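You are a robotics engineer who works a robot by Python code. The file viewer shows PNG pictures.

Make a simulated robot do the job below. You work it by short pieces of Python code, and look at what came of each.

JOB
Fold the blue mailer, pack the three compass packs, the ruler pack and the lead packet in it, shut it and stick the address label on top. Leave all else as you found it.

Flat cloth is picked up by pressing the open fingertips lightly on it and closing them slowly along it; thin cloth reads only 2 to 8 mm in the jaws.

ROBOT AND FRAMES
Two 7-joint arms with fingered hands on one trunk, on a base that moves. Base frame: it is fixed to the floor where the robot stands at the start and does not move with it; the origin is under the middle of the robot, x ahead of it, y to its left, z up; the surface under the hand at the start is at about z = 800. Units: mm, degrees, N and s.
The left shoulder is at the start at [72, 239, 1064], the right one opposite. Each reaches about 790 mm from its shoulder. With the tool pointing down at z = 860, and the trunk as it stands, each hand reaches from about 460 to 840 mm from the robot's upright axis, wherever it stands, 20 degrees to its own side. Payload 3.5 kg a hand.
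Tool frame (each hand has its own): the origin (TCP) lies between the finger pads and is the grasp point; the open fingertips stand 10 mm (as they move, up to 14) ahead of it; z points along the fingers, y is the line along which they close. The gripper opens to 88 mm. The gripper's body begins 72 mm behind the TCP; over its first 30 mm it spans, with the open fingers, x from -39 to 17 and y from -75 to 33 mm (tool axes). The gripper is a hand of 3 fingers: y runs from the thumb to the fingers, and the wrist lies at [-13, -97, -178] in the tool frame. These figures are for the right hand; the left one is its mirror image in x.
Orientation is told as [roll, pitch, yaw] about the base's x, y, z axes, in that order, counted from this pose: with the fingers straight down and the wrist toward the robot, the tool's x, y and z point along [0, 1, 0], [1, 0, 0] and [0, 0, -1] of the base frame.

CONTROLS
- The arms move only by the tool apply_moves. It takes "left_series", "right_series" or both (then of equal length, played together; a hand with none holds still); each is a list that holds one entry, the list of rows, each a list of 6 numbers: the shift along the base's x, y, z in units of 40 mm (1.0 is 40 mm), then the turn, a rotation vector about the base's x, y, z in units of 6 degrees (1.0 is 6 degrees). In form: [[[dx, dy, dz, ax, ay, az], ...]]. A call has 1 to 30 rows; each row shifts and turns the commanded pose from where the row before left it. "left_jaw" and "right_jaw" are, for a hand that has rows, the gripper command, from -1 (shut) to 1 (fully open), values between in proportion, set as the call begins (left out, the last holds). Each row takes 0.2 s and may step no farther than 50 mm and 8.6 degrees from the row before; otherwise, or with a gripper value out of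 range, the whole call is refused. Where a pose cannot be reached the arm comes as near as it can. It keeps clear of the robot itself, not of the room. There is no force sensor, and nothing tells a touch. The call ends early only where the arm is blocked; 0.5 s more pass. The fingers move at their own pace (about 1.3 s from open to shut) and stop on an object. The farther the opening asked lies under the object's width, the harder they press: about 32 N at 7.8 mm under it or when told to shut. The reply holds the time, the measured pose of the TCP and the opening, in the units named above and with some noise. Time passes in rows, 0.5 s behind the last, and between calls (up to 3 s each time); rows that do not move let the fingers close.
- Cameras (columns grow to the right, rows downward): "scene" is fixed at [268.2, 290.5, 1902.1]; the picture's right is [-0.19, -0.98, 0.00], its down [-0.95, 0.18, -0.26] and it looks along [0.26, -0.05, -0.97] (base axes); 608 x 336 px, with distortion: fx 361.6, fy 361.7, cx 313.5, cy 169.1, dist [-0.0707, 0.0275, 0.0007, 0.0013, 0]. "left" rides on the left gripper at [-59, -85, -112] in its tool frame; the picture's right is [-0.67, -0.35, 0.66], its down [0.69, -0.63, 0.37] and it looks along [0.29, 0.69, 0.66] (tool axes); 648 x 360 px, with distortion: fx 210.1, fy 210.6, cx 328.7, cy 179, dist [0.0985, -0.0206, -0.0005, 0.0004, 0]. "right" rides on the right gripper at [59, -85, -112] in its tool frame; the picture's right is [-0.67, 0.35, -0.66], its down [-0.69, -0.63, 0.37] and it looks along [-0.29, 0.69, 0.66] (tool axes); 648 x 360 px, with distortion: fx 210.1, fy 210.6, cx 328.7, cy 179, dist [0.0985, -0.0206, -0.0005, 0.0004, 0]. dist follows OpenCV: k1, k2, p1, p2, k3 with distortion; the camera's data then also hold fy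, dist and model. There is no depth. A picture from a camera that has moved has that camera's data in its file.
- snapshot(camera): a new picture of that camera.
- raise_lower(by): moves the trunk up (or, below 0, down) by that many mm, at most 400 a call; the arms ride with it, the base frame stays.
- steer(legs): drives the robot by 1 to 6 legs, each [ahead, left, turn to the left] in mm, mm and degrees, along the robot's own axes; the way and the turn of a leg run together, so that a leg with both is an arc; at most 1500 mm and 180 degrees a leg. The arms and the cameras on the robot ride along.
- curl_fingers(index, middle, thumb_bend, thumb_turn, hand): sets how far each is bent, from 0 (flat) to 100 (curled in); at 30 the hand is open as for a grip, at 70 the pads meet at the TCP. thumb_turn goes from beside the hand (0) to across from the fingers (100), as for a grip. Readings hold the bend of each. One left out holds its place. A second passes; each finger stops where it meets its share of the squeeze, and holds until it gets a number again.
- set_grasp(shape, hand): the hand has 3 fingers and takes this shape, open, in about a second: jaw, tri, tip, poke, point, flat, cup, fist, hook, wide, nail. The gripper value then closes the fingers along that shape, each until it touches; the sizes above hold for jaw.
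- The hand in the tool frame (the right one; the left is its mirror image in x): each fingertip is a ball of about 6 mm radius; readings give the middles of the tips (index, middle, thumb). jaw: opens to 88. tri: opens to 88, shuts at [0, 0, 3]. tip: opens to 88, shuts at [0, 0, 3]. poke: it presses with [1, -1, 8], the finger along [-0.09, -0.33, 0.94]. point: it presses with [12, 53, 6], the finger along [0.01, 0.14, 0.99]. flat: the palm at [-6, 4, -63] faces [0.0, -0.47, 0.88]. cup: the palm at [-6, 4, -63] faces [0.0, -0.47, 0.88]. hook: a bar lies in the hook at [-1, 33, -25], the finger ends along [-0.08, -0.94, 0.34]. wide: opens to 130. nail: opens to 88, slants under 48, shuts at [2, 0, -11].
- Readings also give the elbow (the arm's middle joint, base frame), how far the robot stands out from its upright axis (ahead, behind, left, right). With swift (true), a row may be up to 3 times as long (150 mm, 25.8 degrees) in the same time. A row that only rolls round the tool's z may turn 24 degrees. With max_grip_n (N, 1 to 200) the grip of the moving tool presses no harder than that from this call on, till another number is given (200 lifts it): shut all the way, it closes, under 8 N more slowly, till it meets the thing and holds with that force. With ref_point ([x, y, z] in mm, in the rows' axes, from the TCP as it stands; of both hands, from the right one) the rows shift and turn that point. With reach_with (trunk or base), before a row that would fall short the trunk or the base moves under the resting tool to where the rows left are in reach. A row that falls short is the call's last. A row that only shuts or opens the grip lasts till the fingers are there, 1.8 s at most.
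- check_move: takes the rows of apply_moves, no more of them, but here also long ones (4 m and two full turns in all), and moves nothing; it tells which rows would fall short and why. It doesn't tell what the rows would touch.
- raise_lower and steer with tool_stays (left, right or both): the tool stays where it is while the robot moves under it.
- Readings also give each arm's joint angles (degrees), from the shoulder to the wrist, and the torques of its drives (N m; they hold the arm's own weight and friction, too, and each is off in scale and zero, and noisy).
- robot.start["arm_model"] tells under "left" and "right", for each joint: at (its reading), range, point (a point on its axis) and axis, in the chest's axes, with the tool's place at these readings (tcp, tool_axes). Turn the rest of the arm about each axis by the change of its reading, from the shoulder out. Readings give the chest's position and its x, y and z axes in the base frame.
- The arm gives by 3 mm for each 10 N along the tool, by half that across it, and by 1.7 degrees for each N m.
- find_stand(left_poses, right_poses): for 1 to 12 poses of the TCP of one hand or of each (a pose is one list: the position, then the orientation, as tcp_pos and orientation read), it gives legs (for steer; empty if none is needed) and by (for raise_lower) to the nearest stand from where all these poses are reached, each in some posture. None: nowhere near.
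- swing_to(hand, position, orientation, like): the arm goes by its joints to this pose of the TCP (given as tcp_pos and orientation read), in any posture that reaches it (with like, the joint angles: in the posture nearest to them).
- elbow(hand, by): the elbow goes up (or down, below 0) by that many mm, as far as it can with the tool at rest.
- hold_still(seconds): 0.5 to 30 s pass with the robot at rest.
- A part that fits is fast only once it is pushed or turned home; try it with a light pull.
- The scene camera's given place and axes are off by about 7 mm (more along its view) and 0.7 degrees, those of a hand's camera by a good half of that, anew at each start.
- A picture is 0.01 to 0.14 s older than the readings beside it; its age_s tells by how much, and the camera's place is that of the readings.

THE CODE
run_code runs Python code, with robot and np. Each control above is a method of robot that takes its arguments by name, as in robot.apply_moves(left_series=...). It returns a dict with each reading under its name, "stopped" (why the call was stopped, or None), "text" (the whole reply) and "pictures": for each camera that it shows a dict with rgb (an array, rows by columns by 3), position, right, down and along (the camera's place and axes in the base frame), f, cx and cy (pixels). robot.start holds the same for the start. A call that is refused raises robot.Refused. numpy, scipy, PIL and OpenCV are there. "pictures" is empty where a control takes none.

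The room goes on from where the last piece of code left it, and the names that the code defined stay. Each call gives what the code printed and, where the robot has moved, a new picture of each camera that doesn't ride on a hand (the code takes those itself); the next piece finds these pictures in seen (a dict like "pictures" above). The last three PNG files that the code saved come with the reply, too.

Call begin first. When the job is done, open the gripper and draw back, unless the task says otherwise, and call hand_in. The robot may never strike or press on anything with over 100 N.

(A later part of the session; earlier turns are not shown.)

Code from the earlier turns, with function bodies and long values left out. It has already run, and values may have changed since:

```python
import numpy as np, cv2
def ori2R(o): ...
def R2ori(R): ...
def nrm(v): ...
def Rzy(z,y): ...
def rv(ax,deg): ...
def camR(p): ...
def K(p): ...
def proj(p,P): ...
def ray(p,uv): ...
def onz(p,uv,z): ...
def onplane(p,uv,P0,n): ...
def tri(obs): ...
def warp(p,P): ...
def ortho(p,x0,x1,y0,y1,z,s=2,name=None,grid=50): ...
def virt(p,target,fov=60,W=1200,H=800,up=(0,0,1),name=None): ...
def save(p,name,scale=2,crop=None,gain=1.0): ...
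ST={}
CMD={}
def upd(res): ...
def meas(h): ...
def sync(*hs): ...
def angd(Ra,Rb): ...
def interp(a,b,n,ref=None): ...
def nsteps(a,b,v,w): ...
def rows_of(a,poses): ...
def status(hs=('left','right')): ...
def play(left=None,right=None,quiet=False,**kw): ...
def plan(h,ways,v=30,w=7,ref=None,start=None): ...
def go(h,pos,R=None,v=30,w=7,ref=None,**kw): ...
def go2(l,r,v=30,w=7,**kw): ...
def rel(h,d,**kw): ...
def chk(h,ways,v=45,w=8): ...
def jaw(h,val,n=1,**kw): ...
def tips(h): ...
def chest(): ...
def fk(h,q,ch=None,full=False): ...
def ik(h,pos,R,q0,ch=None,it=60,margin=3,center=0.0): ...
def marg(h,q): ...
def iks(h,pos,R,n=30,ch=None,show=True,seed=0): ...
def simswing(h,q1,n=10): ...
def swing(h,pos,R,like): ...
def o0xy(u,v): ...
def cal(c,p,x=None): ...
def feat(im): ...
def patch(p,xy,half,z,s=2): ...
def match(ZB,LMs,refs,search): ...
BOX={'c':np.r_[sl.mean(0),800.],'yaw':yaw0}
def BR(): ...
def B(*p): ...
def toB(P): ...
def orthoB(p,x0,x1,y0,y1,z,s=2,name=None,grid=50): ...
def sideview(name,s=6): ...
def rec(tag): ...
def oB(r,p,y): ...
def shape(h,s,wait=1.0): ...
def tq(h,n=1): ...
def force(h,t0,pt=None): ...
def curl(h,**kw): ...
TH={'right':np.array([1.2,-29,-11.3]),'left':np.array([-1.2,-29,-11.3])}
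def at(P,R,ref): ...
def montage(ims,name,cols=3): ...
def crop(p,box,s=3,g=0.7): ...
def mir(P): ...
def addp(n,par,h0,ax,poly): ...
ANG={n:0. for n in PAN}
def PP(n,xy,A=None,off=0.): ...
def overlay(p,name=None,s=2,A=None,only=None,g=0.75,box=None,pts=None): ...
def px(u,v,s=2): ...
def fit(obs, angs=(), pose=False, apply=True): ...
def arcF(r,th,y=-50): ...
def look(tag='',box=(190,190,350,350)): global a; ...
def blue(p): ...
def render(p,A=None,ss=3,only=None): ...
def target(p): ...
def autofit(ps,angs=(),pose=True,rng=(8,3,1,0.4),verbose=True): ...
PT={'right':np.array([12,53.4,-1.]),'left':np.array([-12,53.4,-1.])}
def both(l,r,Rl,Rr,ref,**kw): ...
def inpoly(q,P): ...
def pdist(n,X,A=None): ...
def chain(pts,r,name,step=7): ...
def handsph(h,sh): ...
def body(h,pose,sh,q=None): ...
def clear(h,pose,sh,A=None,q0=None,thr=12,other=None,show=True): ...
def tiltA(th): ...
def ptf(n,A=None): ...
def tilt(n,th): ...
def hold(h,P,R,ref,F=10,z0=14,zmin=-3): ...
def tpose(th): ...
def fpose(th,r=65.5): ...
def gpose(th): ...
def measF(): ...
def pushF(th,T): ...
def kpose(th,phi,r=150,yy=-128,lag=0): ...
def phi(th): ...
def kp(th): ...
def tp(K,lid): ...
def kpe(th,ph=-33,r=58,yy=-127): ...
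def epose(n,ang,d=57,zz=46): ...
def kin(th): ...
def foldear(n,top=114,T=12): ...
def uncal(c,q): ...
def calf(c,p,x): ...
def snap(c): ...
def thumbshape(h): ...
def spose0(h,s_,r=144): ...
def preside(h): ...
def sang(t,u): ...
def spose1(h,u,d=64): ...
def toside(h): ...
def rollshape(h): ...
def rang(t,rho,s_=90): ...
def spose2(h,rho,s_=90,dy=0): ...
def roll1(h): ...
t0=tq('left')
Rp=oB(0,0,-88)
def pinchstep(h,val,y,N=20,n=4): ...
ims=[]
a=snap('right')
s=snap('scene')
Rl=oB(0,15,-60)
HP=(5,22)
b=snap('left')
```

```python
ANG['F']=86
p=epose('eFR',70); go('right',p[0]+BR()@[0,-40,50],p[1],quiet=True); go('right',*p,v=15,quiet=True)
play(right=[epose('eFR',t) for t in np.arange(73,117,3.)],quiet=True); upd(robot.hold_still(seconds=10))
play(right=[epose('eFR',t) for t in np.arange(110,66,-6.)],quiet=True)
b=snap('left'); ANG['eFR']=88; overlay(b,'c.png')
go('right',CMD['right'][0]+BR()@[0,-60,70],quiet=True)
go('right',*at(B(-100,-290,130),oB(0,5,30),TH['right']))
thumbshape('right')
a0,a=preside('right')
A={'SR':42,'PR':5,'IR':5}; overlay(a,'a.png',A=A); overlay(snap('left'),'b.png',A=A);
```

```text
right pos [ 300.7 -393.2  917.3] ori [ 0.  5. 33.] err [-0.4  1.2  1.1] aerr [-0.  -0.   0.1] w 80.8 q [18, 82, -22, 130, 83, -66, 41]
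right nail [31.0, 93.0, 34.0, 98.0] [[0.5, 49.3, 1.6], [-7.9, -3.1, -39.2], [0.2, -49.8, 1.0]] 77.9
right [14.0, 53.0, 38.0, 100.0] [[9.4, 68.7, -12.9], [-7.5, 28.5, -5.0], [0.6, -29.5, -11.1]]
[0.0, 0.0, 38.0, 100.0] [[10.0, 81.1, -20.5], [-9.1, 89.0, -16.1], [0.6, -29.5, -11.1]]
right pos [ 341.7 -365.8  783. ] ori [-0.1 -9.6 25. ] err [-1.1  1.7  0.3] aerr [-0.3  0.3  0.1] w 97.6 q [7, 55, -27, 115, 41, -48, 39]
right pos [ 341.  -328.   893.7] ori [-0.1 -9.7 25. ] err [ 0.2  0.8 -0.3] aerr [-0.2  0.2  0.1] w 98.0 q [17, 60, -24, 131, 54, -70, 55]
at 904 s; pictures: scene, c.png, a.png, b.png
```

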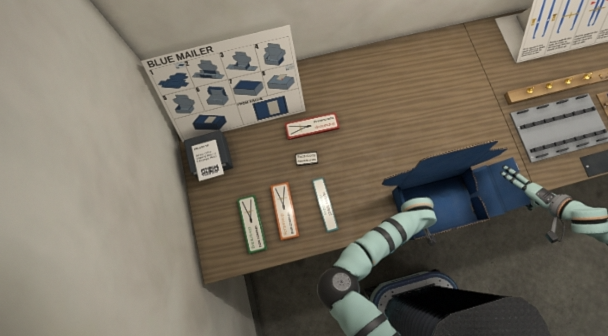

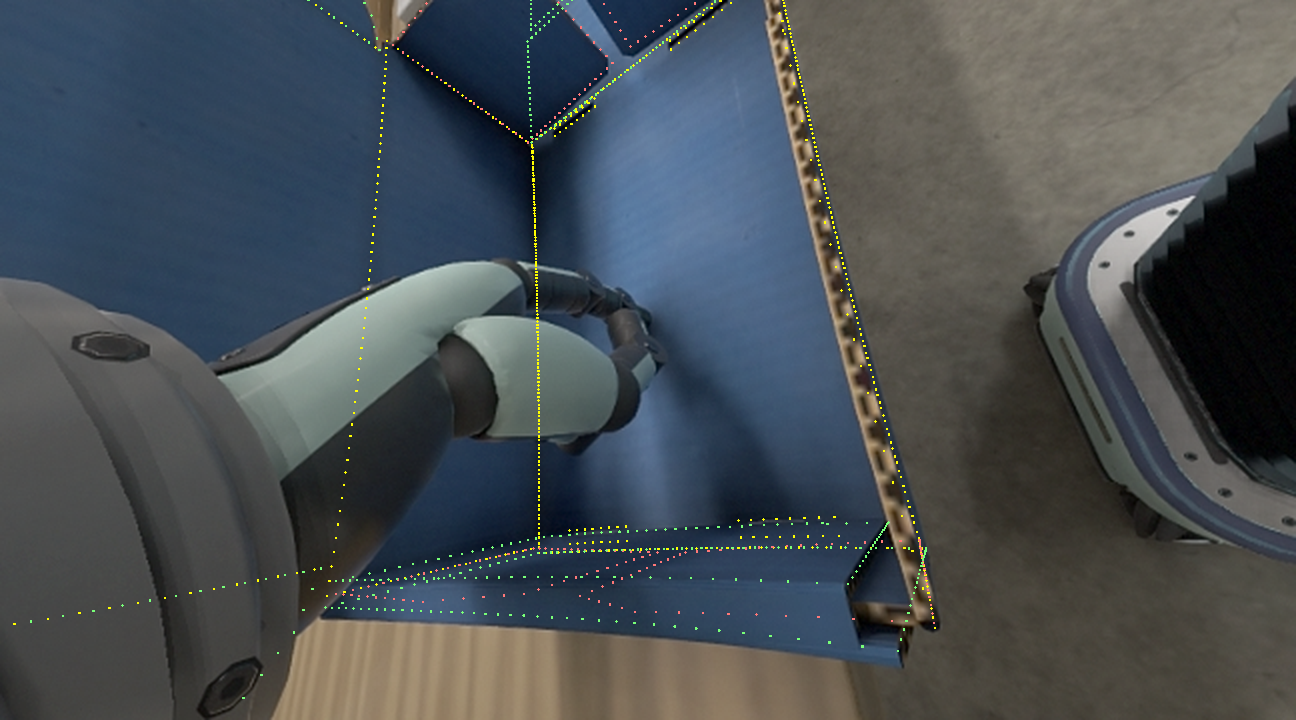

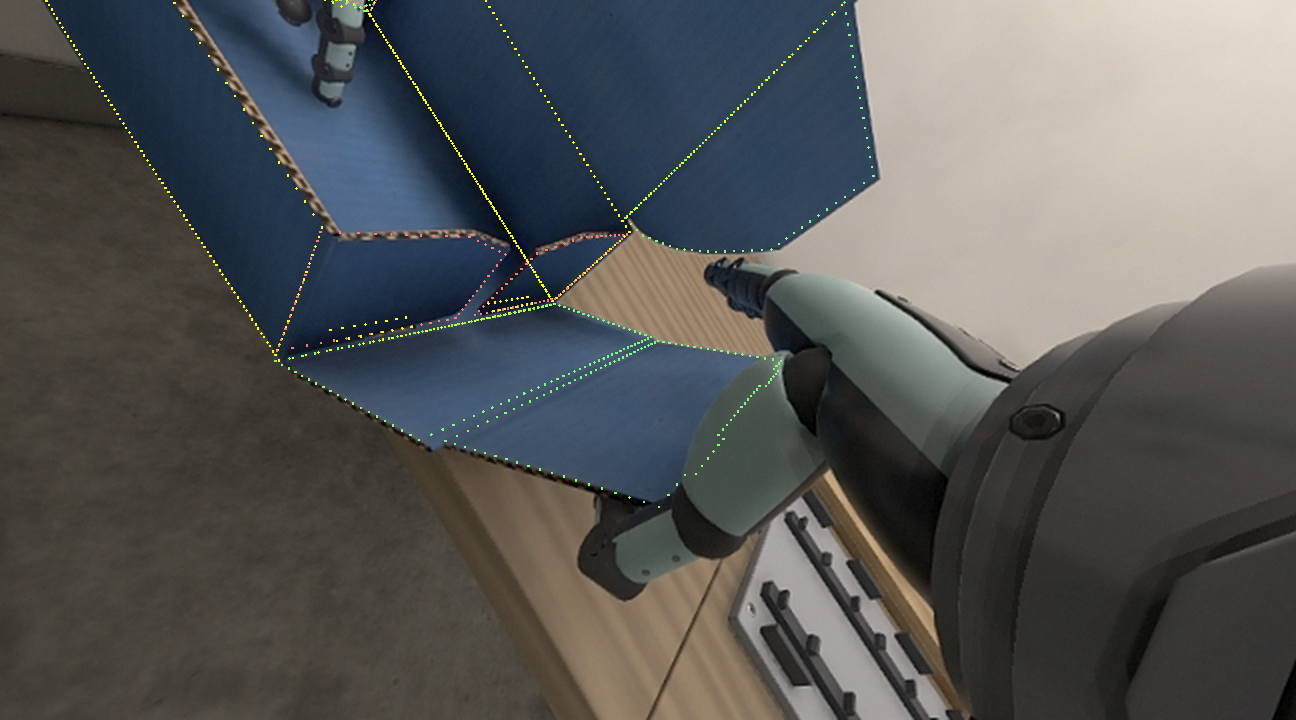

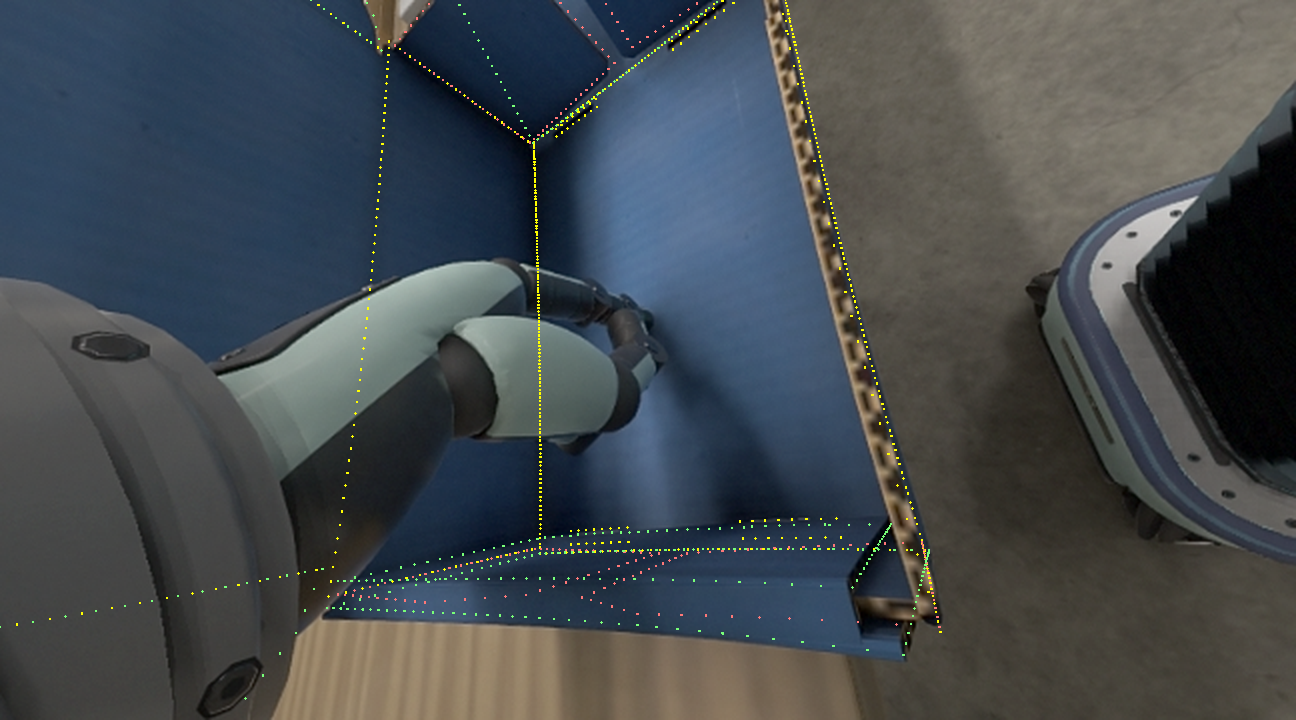

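```python
import inspect
status()
print(ANG, BOX)
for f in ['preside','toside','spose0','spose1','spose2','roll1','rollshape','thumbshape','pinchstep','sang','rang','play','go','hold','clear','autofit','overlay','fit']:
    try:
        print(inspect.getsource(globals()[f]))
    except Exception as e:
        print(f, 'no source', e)
```

```text
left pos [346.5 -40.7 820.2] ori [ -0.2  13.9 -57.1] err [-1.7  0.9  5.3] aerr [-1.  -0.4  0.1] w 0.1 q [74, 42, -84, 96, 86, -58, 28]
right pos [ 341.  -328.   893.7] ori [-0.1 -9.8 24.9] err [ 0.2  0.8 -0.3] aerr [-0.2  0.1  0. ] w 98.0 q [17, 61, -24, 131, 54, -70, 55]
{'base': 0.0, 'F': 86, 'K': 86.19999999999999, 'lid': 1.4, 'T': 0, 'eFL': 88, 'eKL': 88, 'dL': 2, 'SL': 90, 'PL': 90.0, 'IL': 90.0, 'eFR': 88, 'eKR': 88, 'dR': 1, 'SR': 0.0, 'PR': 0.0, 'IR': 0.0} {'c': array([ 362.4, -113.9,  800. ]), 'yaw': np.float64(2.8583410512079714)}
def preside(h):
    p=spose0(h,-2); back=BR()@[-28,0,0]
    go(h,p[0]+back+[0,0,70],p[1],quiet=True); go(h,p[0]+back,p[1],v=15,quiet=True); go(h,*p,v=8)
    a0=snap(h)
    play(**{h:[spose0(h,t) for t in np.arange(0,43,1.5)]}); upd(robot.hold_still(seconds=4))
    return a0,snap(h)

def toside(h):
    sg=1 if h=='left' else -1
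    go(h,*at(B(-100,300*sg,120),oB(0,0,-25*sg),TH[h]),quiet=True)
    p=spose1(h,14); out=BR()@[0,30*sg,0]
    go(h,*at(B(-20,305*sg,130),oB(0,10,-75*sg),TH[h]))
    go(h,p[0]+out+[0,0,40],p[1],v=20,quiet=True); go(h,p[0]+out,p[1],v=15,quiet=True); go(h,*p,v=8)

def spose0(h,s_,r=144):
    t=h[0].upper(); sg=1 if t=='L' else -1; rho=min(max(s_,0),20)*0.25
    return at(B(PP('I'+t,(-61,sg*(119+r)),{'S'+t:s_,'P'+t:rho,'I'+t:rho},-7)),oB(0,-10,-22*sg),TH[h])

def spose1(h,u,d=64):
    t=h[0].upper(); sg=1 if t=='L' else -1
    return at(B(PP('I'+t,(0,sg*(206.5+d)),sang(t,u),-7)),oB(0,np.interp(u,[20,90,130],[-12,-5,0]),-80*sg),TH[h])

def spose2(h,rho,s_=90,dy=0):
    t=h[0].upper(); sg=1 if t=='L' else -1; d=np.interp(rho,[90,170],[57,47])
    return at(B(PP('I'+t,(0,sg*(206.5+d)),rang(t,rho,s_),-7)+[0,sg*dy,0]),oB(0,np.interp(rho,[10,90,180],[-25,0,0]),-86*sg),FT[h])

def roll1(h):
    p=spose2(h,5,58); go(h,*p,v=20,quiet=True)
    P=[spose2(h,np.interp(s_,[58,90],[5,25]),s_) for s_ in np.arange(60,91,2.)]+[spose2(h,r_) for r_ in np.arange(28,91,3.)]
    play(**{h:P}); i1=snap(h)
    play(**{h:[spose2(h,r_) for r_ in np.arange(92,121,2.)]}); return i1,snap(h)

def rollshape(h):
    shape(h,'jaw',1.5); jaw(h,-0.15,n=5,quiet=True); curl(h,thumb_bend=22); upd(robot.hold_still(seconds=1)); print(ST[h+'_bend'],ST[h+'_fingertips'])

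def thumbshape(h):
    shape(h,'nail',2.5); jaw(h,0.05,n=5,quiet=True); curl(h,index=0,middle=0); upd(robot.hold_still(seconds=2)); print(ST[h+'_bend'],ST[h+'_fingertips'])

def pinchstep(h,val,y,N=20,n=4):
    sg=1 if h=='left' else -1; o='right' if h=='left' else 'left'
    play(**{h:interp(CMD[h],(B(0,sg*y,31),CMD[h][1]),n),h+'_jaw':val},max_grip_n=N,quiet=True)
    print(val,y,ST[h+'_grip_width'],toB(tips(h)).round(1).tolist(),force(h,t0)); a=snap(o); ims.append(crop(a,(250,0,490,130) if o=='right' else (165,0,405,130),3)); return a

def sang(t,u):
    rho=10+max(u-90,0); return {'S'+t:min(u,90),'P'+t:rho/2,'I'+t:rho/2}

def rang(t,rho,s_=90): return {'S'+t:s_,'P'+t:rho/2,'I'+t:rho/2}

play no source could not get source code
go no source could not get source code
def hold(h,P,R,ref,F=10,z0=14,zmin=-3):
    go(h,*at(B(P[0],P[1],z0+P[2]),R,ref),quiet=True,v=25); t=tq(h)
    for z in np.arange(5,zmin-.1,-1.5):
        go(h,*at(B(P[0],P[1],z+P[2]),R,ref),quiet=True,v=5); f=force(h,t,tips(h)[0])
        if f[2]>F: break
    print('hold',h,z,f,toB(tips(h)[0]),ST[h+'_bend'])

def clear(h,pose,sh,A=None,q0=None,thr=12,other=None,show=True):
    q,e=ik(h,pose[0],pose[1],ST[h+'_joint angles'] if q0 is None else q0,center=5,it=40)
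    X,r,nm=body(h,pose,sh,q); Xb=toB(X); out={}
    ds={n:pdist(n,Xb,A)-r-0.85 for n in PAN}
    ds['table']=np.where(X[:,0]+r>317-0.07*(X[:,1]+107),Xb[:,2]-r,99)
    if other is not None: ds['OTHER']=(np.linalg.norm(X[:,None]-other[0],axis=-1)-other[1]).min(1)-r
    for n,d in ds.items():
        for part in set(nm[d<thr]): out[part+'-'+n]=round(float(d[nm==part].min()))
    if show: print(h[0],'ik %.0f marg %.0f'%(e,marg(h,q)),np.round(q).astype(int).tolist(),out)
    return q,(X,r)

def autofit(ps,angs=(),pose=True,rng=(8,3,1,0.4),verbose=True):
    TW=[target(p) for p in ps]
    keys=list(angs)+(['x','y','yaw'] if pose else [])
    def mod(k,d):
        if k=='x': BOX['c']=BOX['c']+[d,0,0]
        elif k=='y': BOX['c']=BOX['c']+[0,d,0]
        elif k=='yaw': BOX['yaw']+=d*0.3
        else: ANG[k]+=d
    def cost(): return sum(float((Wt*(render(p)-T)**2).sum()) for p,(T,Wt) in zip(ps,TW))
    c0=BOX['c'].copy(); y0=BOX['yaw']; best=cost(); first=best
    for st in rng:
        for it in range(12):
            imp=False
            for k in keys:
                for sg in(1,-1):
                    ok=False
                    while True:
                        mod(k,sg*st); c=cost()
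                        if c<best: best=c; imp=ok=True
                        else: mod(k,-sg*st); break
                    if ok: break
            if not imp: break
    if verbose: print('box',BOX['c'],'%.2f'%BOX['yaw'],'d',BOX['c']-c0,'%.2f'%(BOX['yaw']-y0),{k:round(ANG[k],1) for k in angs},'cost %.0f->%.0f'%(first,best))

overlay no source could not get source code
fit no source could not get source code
at 904 s; pictures: none, as the robot has not moved
```

```python
play(right=[spose0('right',t) for t in np.arange(39,12,-3)])
go('right',CMD['right'][0]+BR()@[-30,-25,0],v=15)
a=snap('right'); save(a['rgb'],'a.png') if False else None
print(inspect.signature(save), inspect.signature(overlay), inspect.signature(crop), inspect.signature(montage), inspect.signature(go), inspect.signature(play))
ANG['SR']=21; ANG['PR']=ANG['IR']=3
s=snap('scene')
overlay(a,'a.png'); overlay(s,'s.png')
```

```text
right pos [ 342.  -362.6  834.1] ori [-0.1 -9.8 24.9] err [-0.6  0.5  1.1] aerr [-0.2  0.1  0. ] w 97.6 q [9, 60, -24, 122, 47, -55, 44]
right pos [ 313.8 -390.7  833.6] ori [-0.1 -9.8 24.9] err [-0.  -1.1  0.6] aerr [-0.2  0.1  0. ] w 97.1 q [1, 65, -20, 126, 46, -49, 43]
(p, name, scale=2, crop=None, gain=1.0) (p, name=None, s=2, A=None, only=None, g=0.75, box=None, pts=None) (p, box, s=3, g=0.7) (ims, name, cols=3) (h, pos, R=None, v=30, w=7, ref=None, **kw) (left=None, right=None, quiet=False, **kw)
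at 907 s; pictures: scene, a.png, s.png
```

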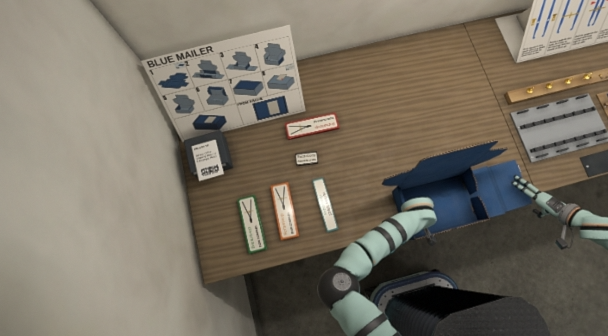

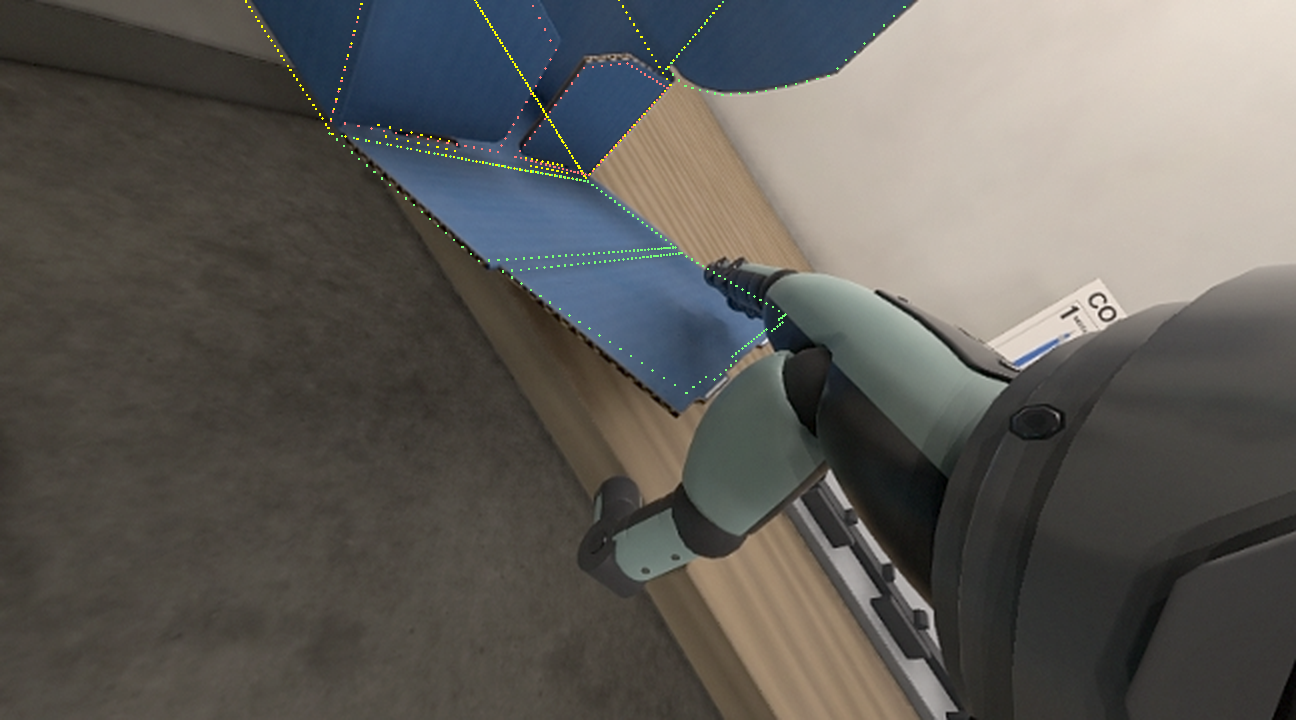

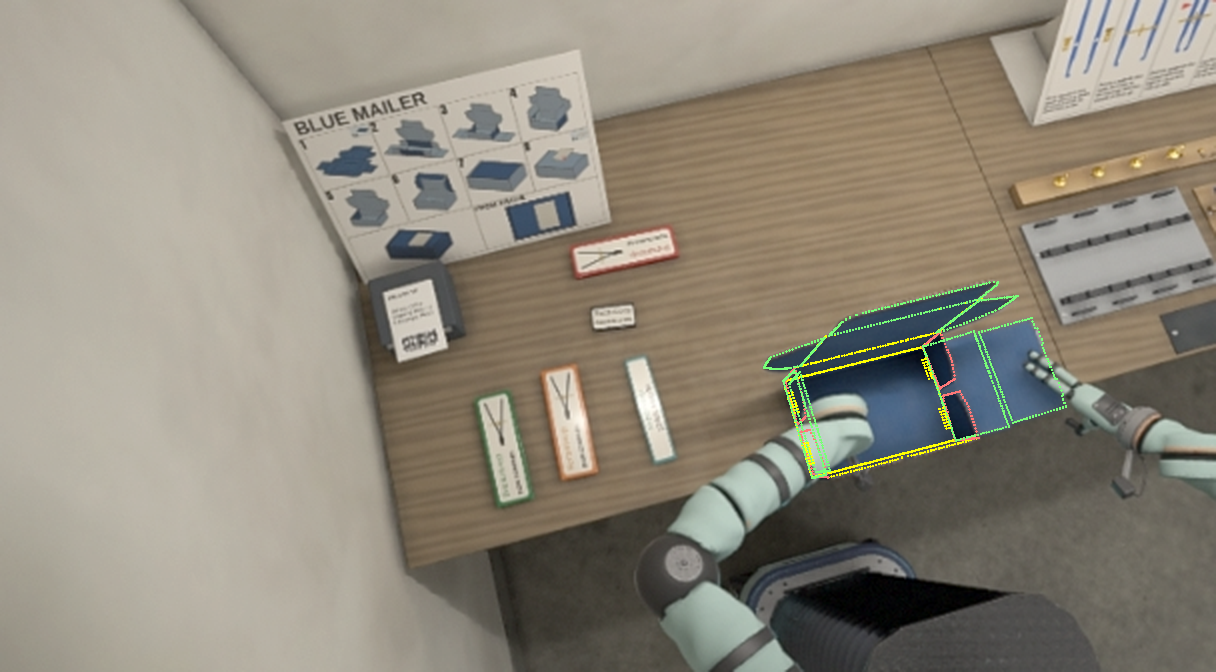

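```python
ANG['SR']=20; ANG['PR']=ANG['IR']=1
toside('right')
a=snap('right'); b=snap('left')
overlay(a,'a.png'); overlay(b,'b.png')
```

```text
right pos [ 365.2 -392.8  914.1] ori [ 0.  10.  77.9] err [0.8 1.  0.3] aerr [-0. -0.  0.] w 97.3 q [41, 71, -35, 102, 119, -85, -17]
right pos [ 380.7 -347.8  837.2] ori [  0.  -12.   82.9] err [ 0.1  0.5 -0. ] aerr [-0. -0.  0.] w 97.3 q [30, 55, -27, 88, 125, -76, -47]
at 914 s; pictures: scene, a.png, b.png
```

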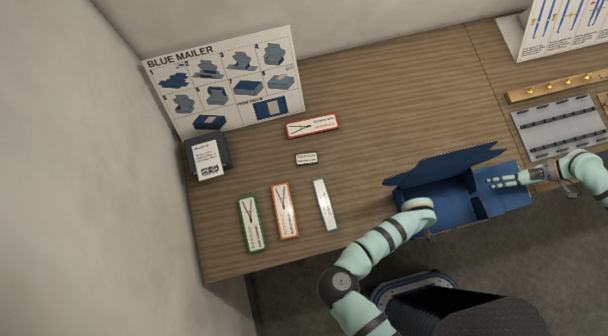

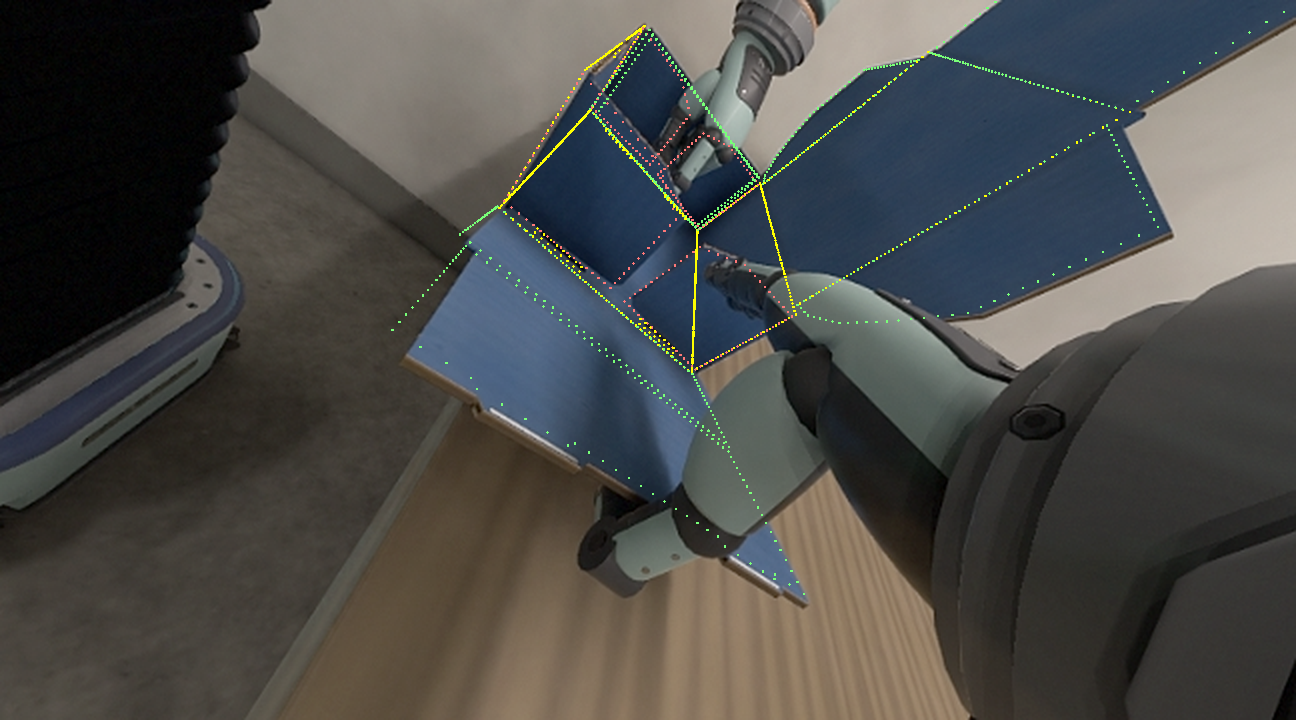

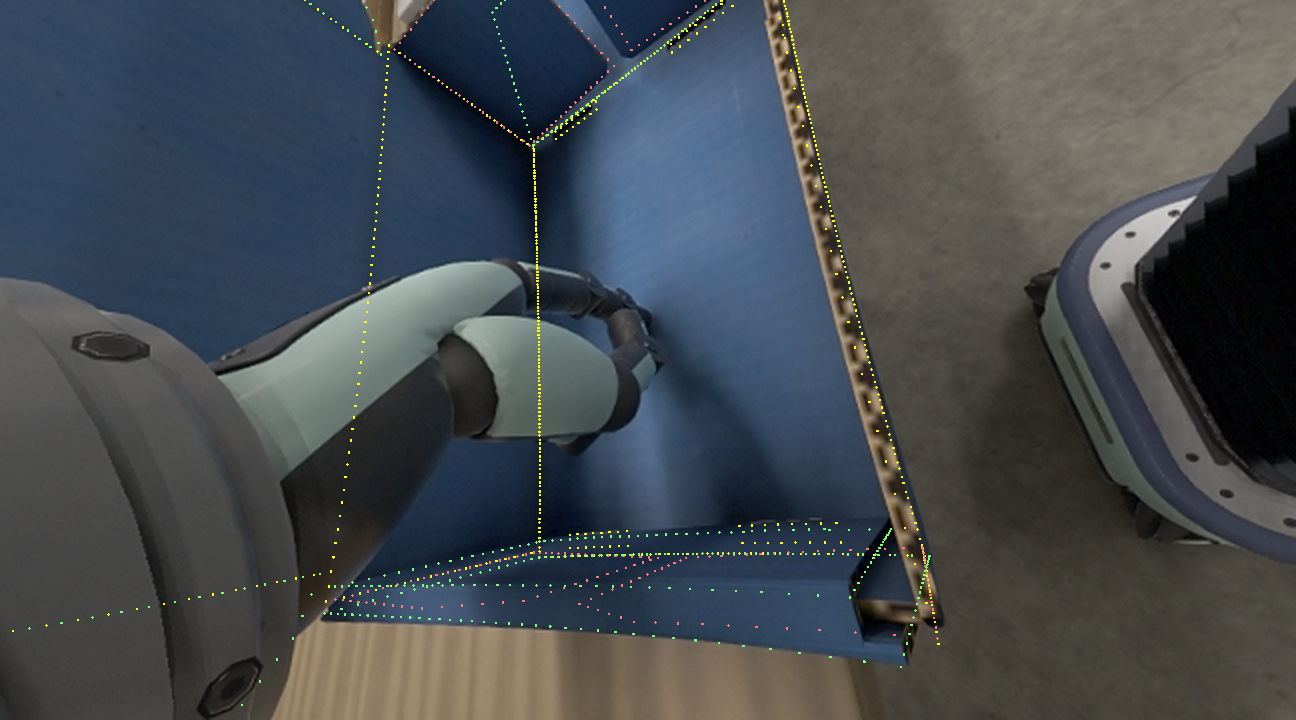

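```python
play(right=[spose1('right',t) for t in np.arange(16,62,1.5)])
a=snap('right')
play(right=[spose1('right',t) for t in np.arange(63,93.1,1.5)])
b=snap('right'); c=snap('left')
overlay(a,'a.png',A={**ANG,**sang('R',61)}); overlay(b,'b.png',A={**ANG,**sang('R',93)}); overlay(c,'c.png',A={**ANG,**sang('R',93)})
```

```text
right pos [ 377.3 -271.6  928.7] ori [-0.1 -7.7 82.8] err [0.6 0.5 0. ] aerr [-0.2 -0.1 -0.1] w 97.4 q [44, 58, -34, 102, 118, -75, -21]
right pos [ 372.4 -195.3  944.2] ori [ 0.1 -4.7 82.8] err [-0.4 -0.3  0.9] aerr [ 0.1  0.1 -0.1] w 97.4 q [54, 50, -42, 103, 109, -76, -6]
at 926 s; pictures: scene, a.png, b.png, c.png
```

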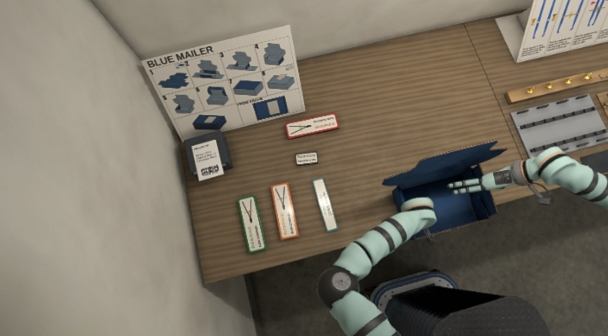

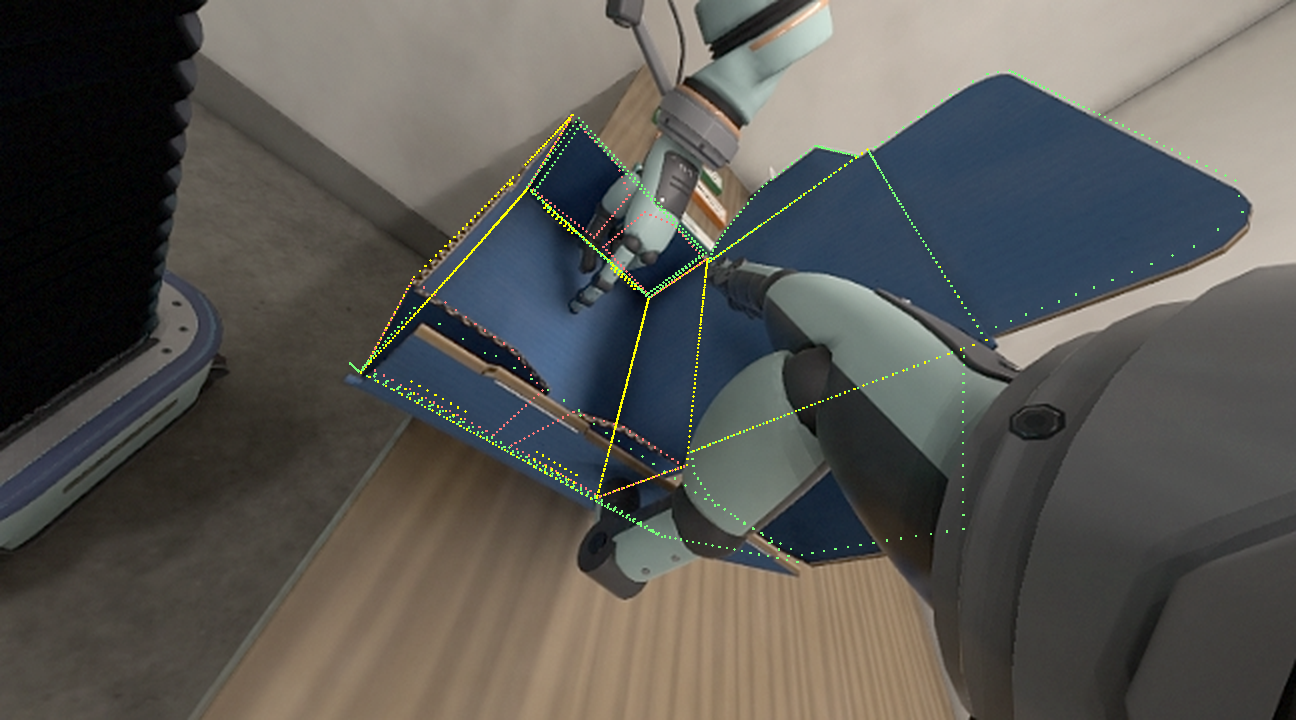

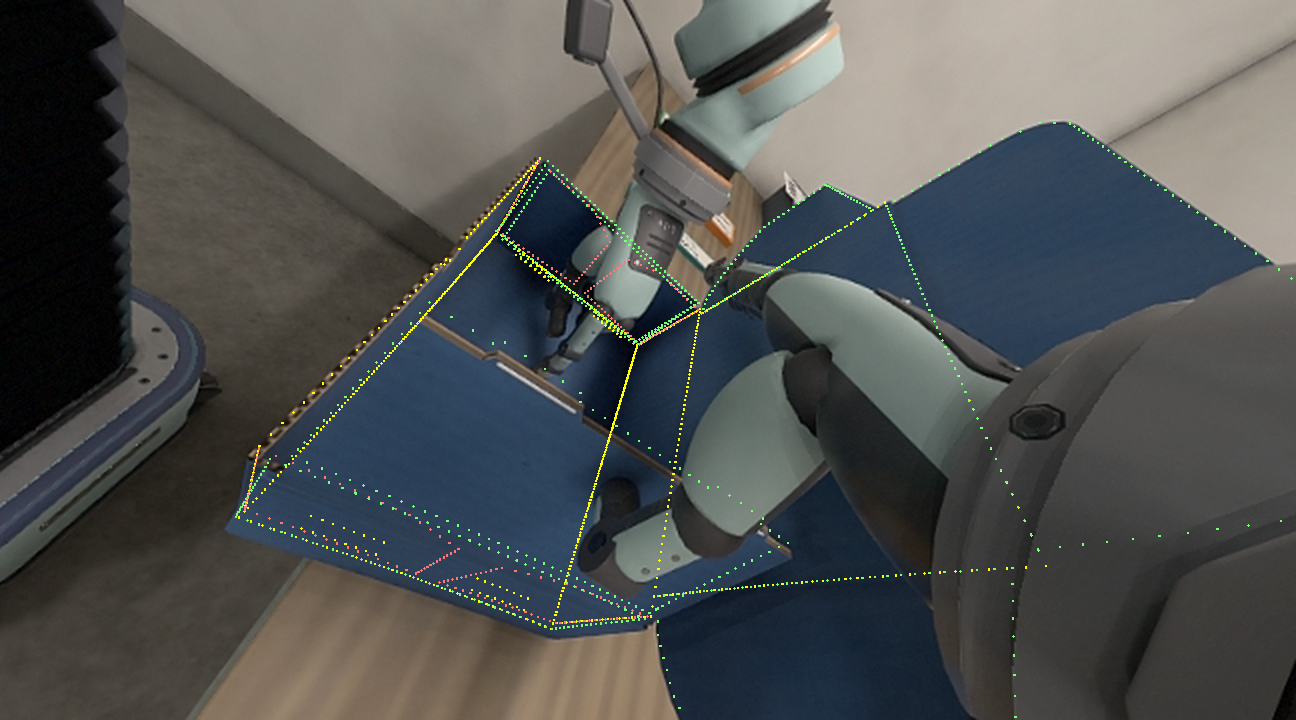

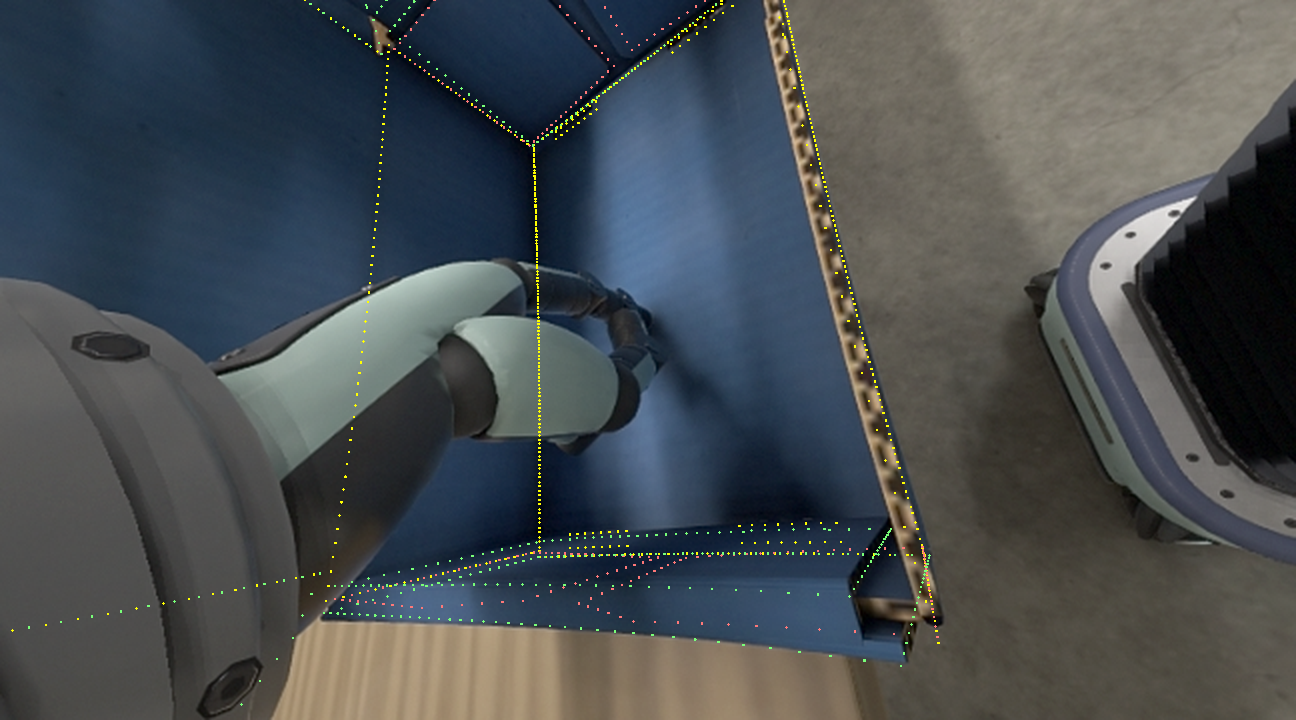

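```python
oth=body('left',CMD['left'],'point',ST['left_joint angles'])
for u in (100,115,127):
    clear('right',spose1('right',u),'thumb',A={**ANG,**sang('R',u)},other=oth[:2],thr=15)
play(right=[spose1('right',t) for t in np.arange(94,127.1,2)])
upd(robot.hold_still(seconds=6))
a=snap('right')
play(right=[spose1('right',t) for t in np.arange(122,58,-4)])
go('right',CMD['right'][0]+BR()@[0,-70,60])
rollshape('right')
b=snap('right')
overlay(a,'a.png',A={**ANG,**sang('R',126)}); overlay(b,'b.png',A={**ANG,**rang('R',20,66)})
```

```text
r ik 0 marg 42 [55, 48, -43, 102, 108, -76, -5] {'thumb-IR': -1}
r ik 0 marg 43 [57, 46, -46, 101, 105, -77, -2] {'thumb-IR': -1}
r ik 0 marg 44 [58, 44, -48, 100, 103, -77, -1] {'thumb-IR': -1}
right pos [ 370.7 -161.   926.3] ori [-0.3 -0.4 82.9] err [-0.3 -0.8  0.1] aerr [-0.1 -0.3  0. ] w 98.2 q [58, 44, -47, 101, 103, -78, 0]
right pos [ 375.  -269.8  930.4] ori [-0.2 -8.  83. ] err [-1.6 -0.   0.6] aerr [ 0.2 -0.2  0.1] w 97.2 q [44, 58, -34, 102, 118, -75, -21]
right pos [ 379.4 -339.1  989.7] ori [-0.1 -7.8 83. ] err [-0.7  0.6 -0.1] aerr [-0.  -0.1  0.1] w 97.2 q [44, 68, -28, 100, 134, -83, -25]
right jaw [30.0, 30.0, 34.0, 97.0] [[5.8, 50.1, 1.8], [-8.1, 51.0, 2.4], [-0.4, -50.4, 0.6]] 83.6
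right [53.0, 53.0, 27.0, 100.0] [[4.8, 23.5, 4.9], [-8.9, 25.5, 3.3], [-5.0, -54.8, -1.0]]
[53.0, 53.0, 26.0, 100.0] [[4.8, 23.5, 4.9], [-8.9, 25.5, 3.3], [-5.0, -54.8, -1.0]]
at 948 s; pictures: scene, a.png, b.png
```

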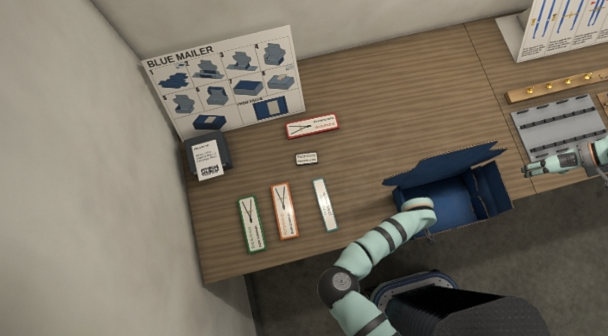

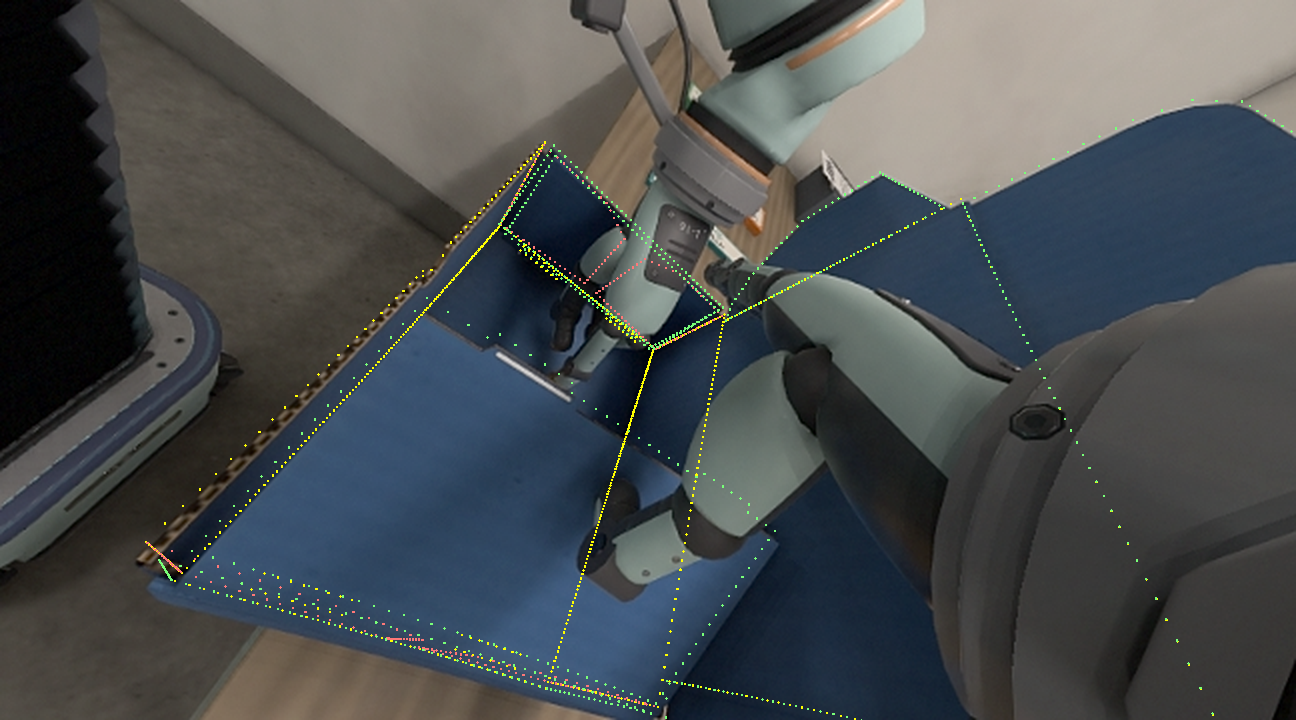

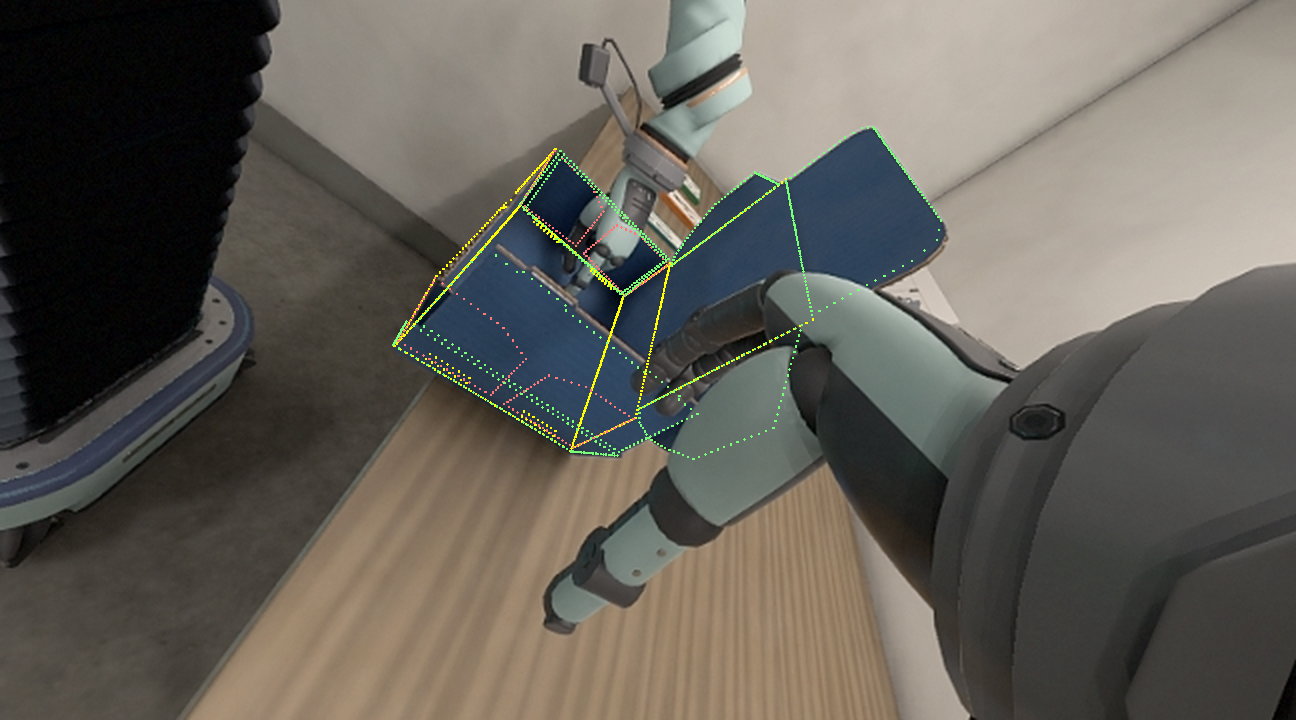

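```python
for r_ in (30,60,90,120,150,168):
    clear('right',spose2('right',r_),'roll',A={**ANG,**rang('R',r_)},other=oth[:2],thr=10)
i1,i2=roll1('right')
c=snap('left')
overlay(i1,'a.png',A={**ANG,**rang('R',88)}); overlay(i2,'b.png',A={**ANG,**rang('R',120)}); overlay(c,'c.png',A={**ANG,**rang('R',120)})
```

```text
r ik 0 marg 41 [40, 50, -29, 100, 123, -76, -30] {'index-IR': -1, 'middle-IR': 0}
r ik 0 marg 43 [47, 49, -38, 101, 114, -76, -20] {'index-IR': -1, 'middle-IR': -1}
r ik 0 marg 45 [53, 46, -46, 99, 107, -78, -13] {'index-IR': -1, 'middle-IR': -1}
r ik 0 marg 47 [50, 45, -46, 97, 105, -77, -17] {'index-IR': -1, 'middle-IR': -1}
r ik 0 marg 49 [46, 45, -44, 95, 105, -76, -21] {'index-IR': 0, 'middle-IR': -1}
r ik 0 marg 49 [45, 46, -43, 95, 106, -77, -24] {'index-IR': 0, 'middle-IR': -1}
right pos [ 362.4 -193.8  899. ] ori [ 0.3 -0.7 89.1] err [-0.4  1.4  0.9] aerr [0.1 0.3 0.2] w 64.1 q [53, 47, -46, 100, 108, -78, -13]
right pos [ 362.5 -199.8  867.9] ori [-0.1  0.2 89. ] err [-0.6  1.3  0.6] aerr [-0.2 -0.1  0.1] w 65.2 q [50, 46, -47, 98, 105, -76, -16]
at 961 s; pictures: scene, a.png, b.png, c.png
```

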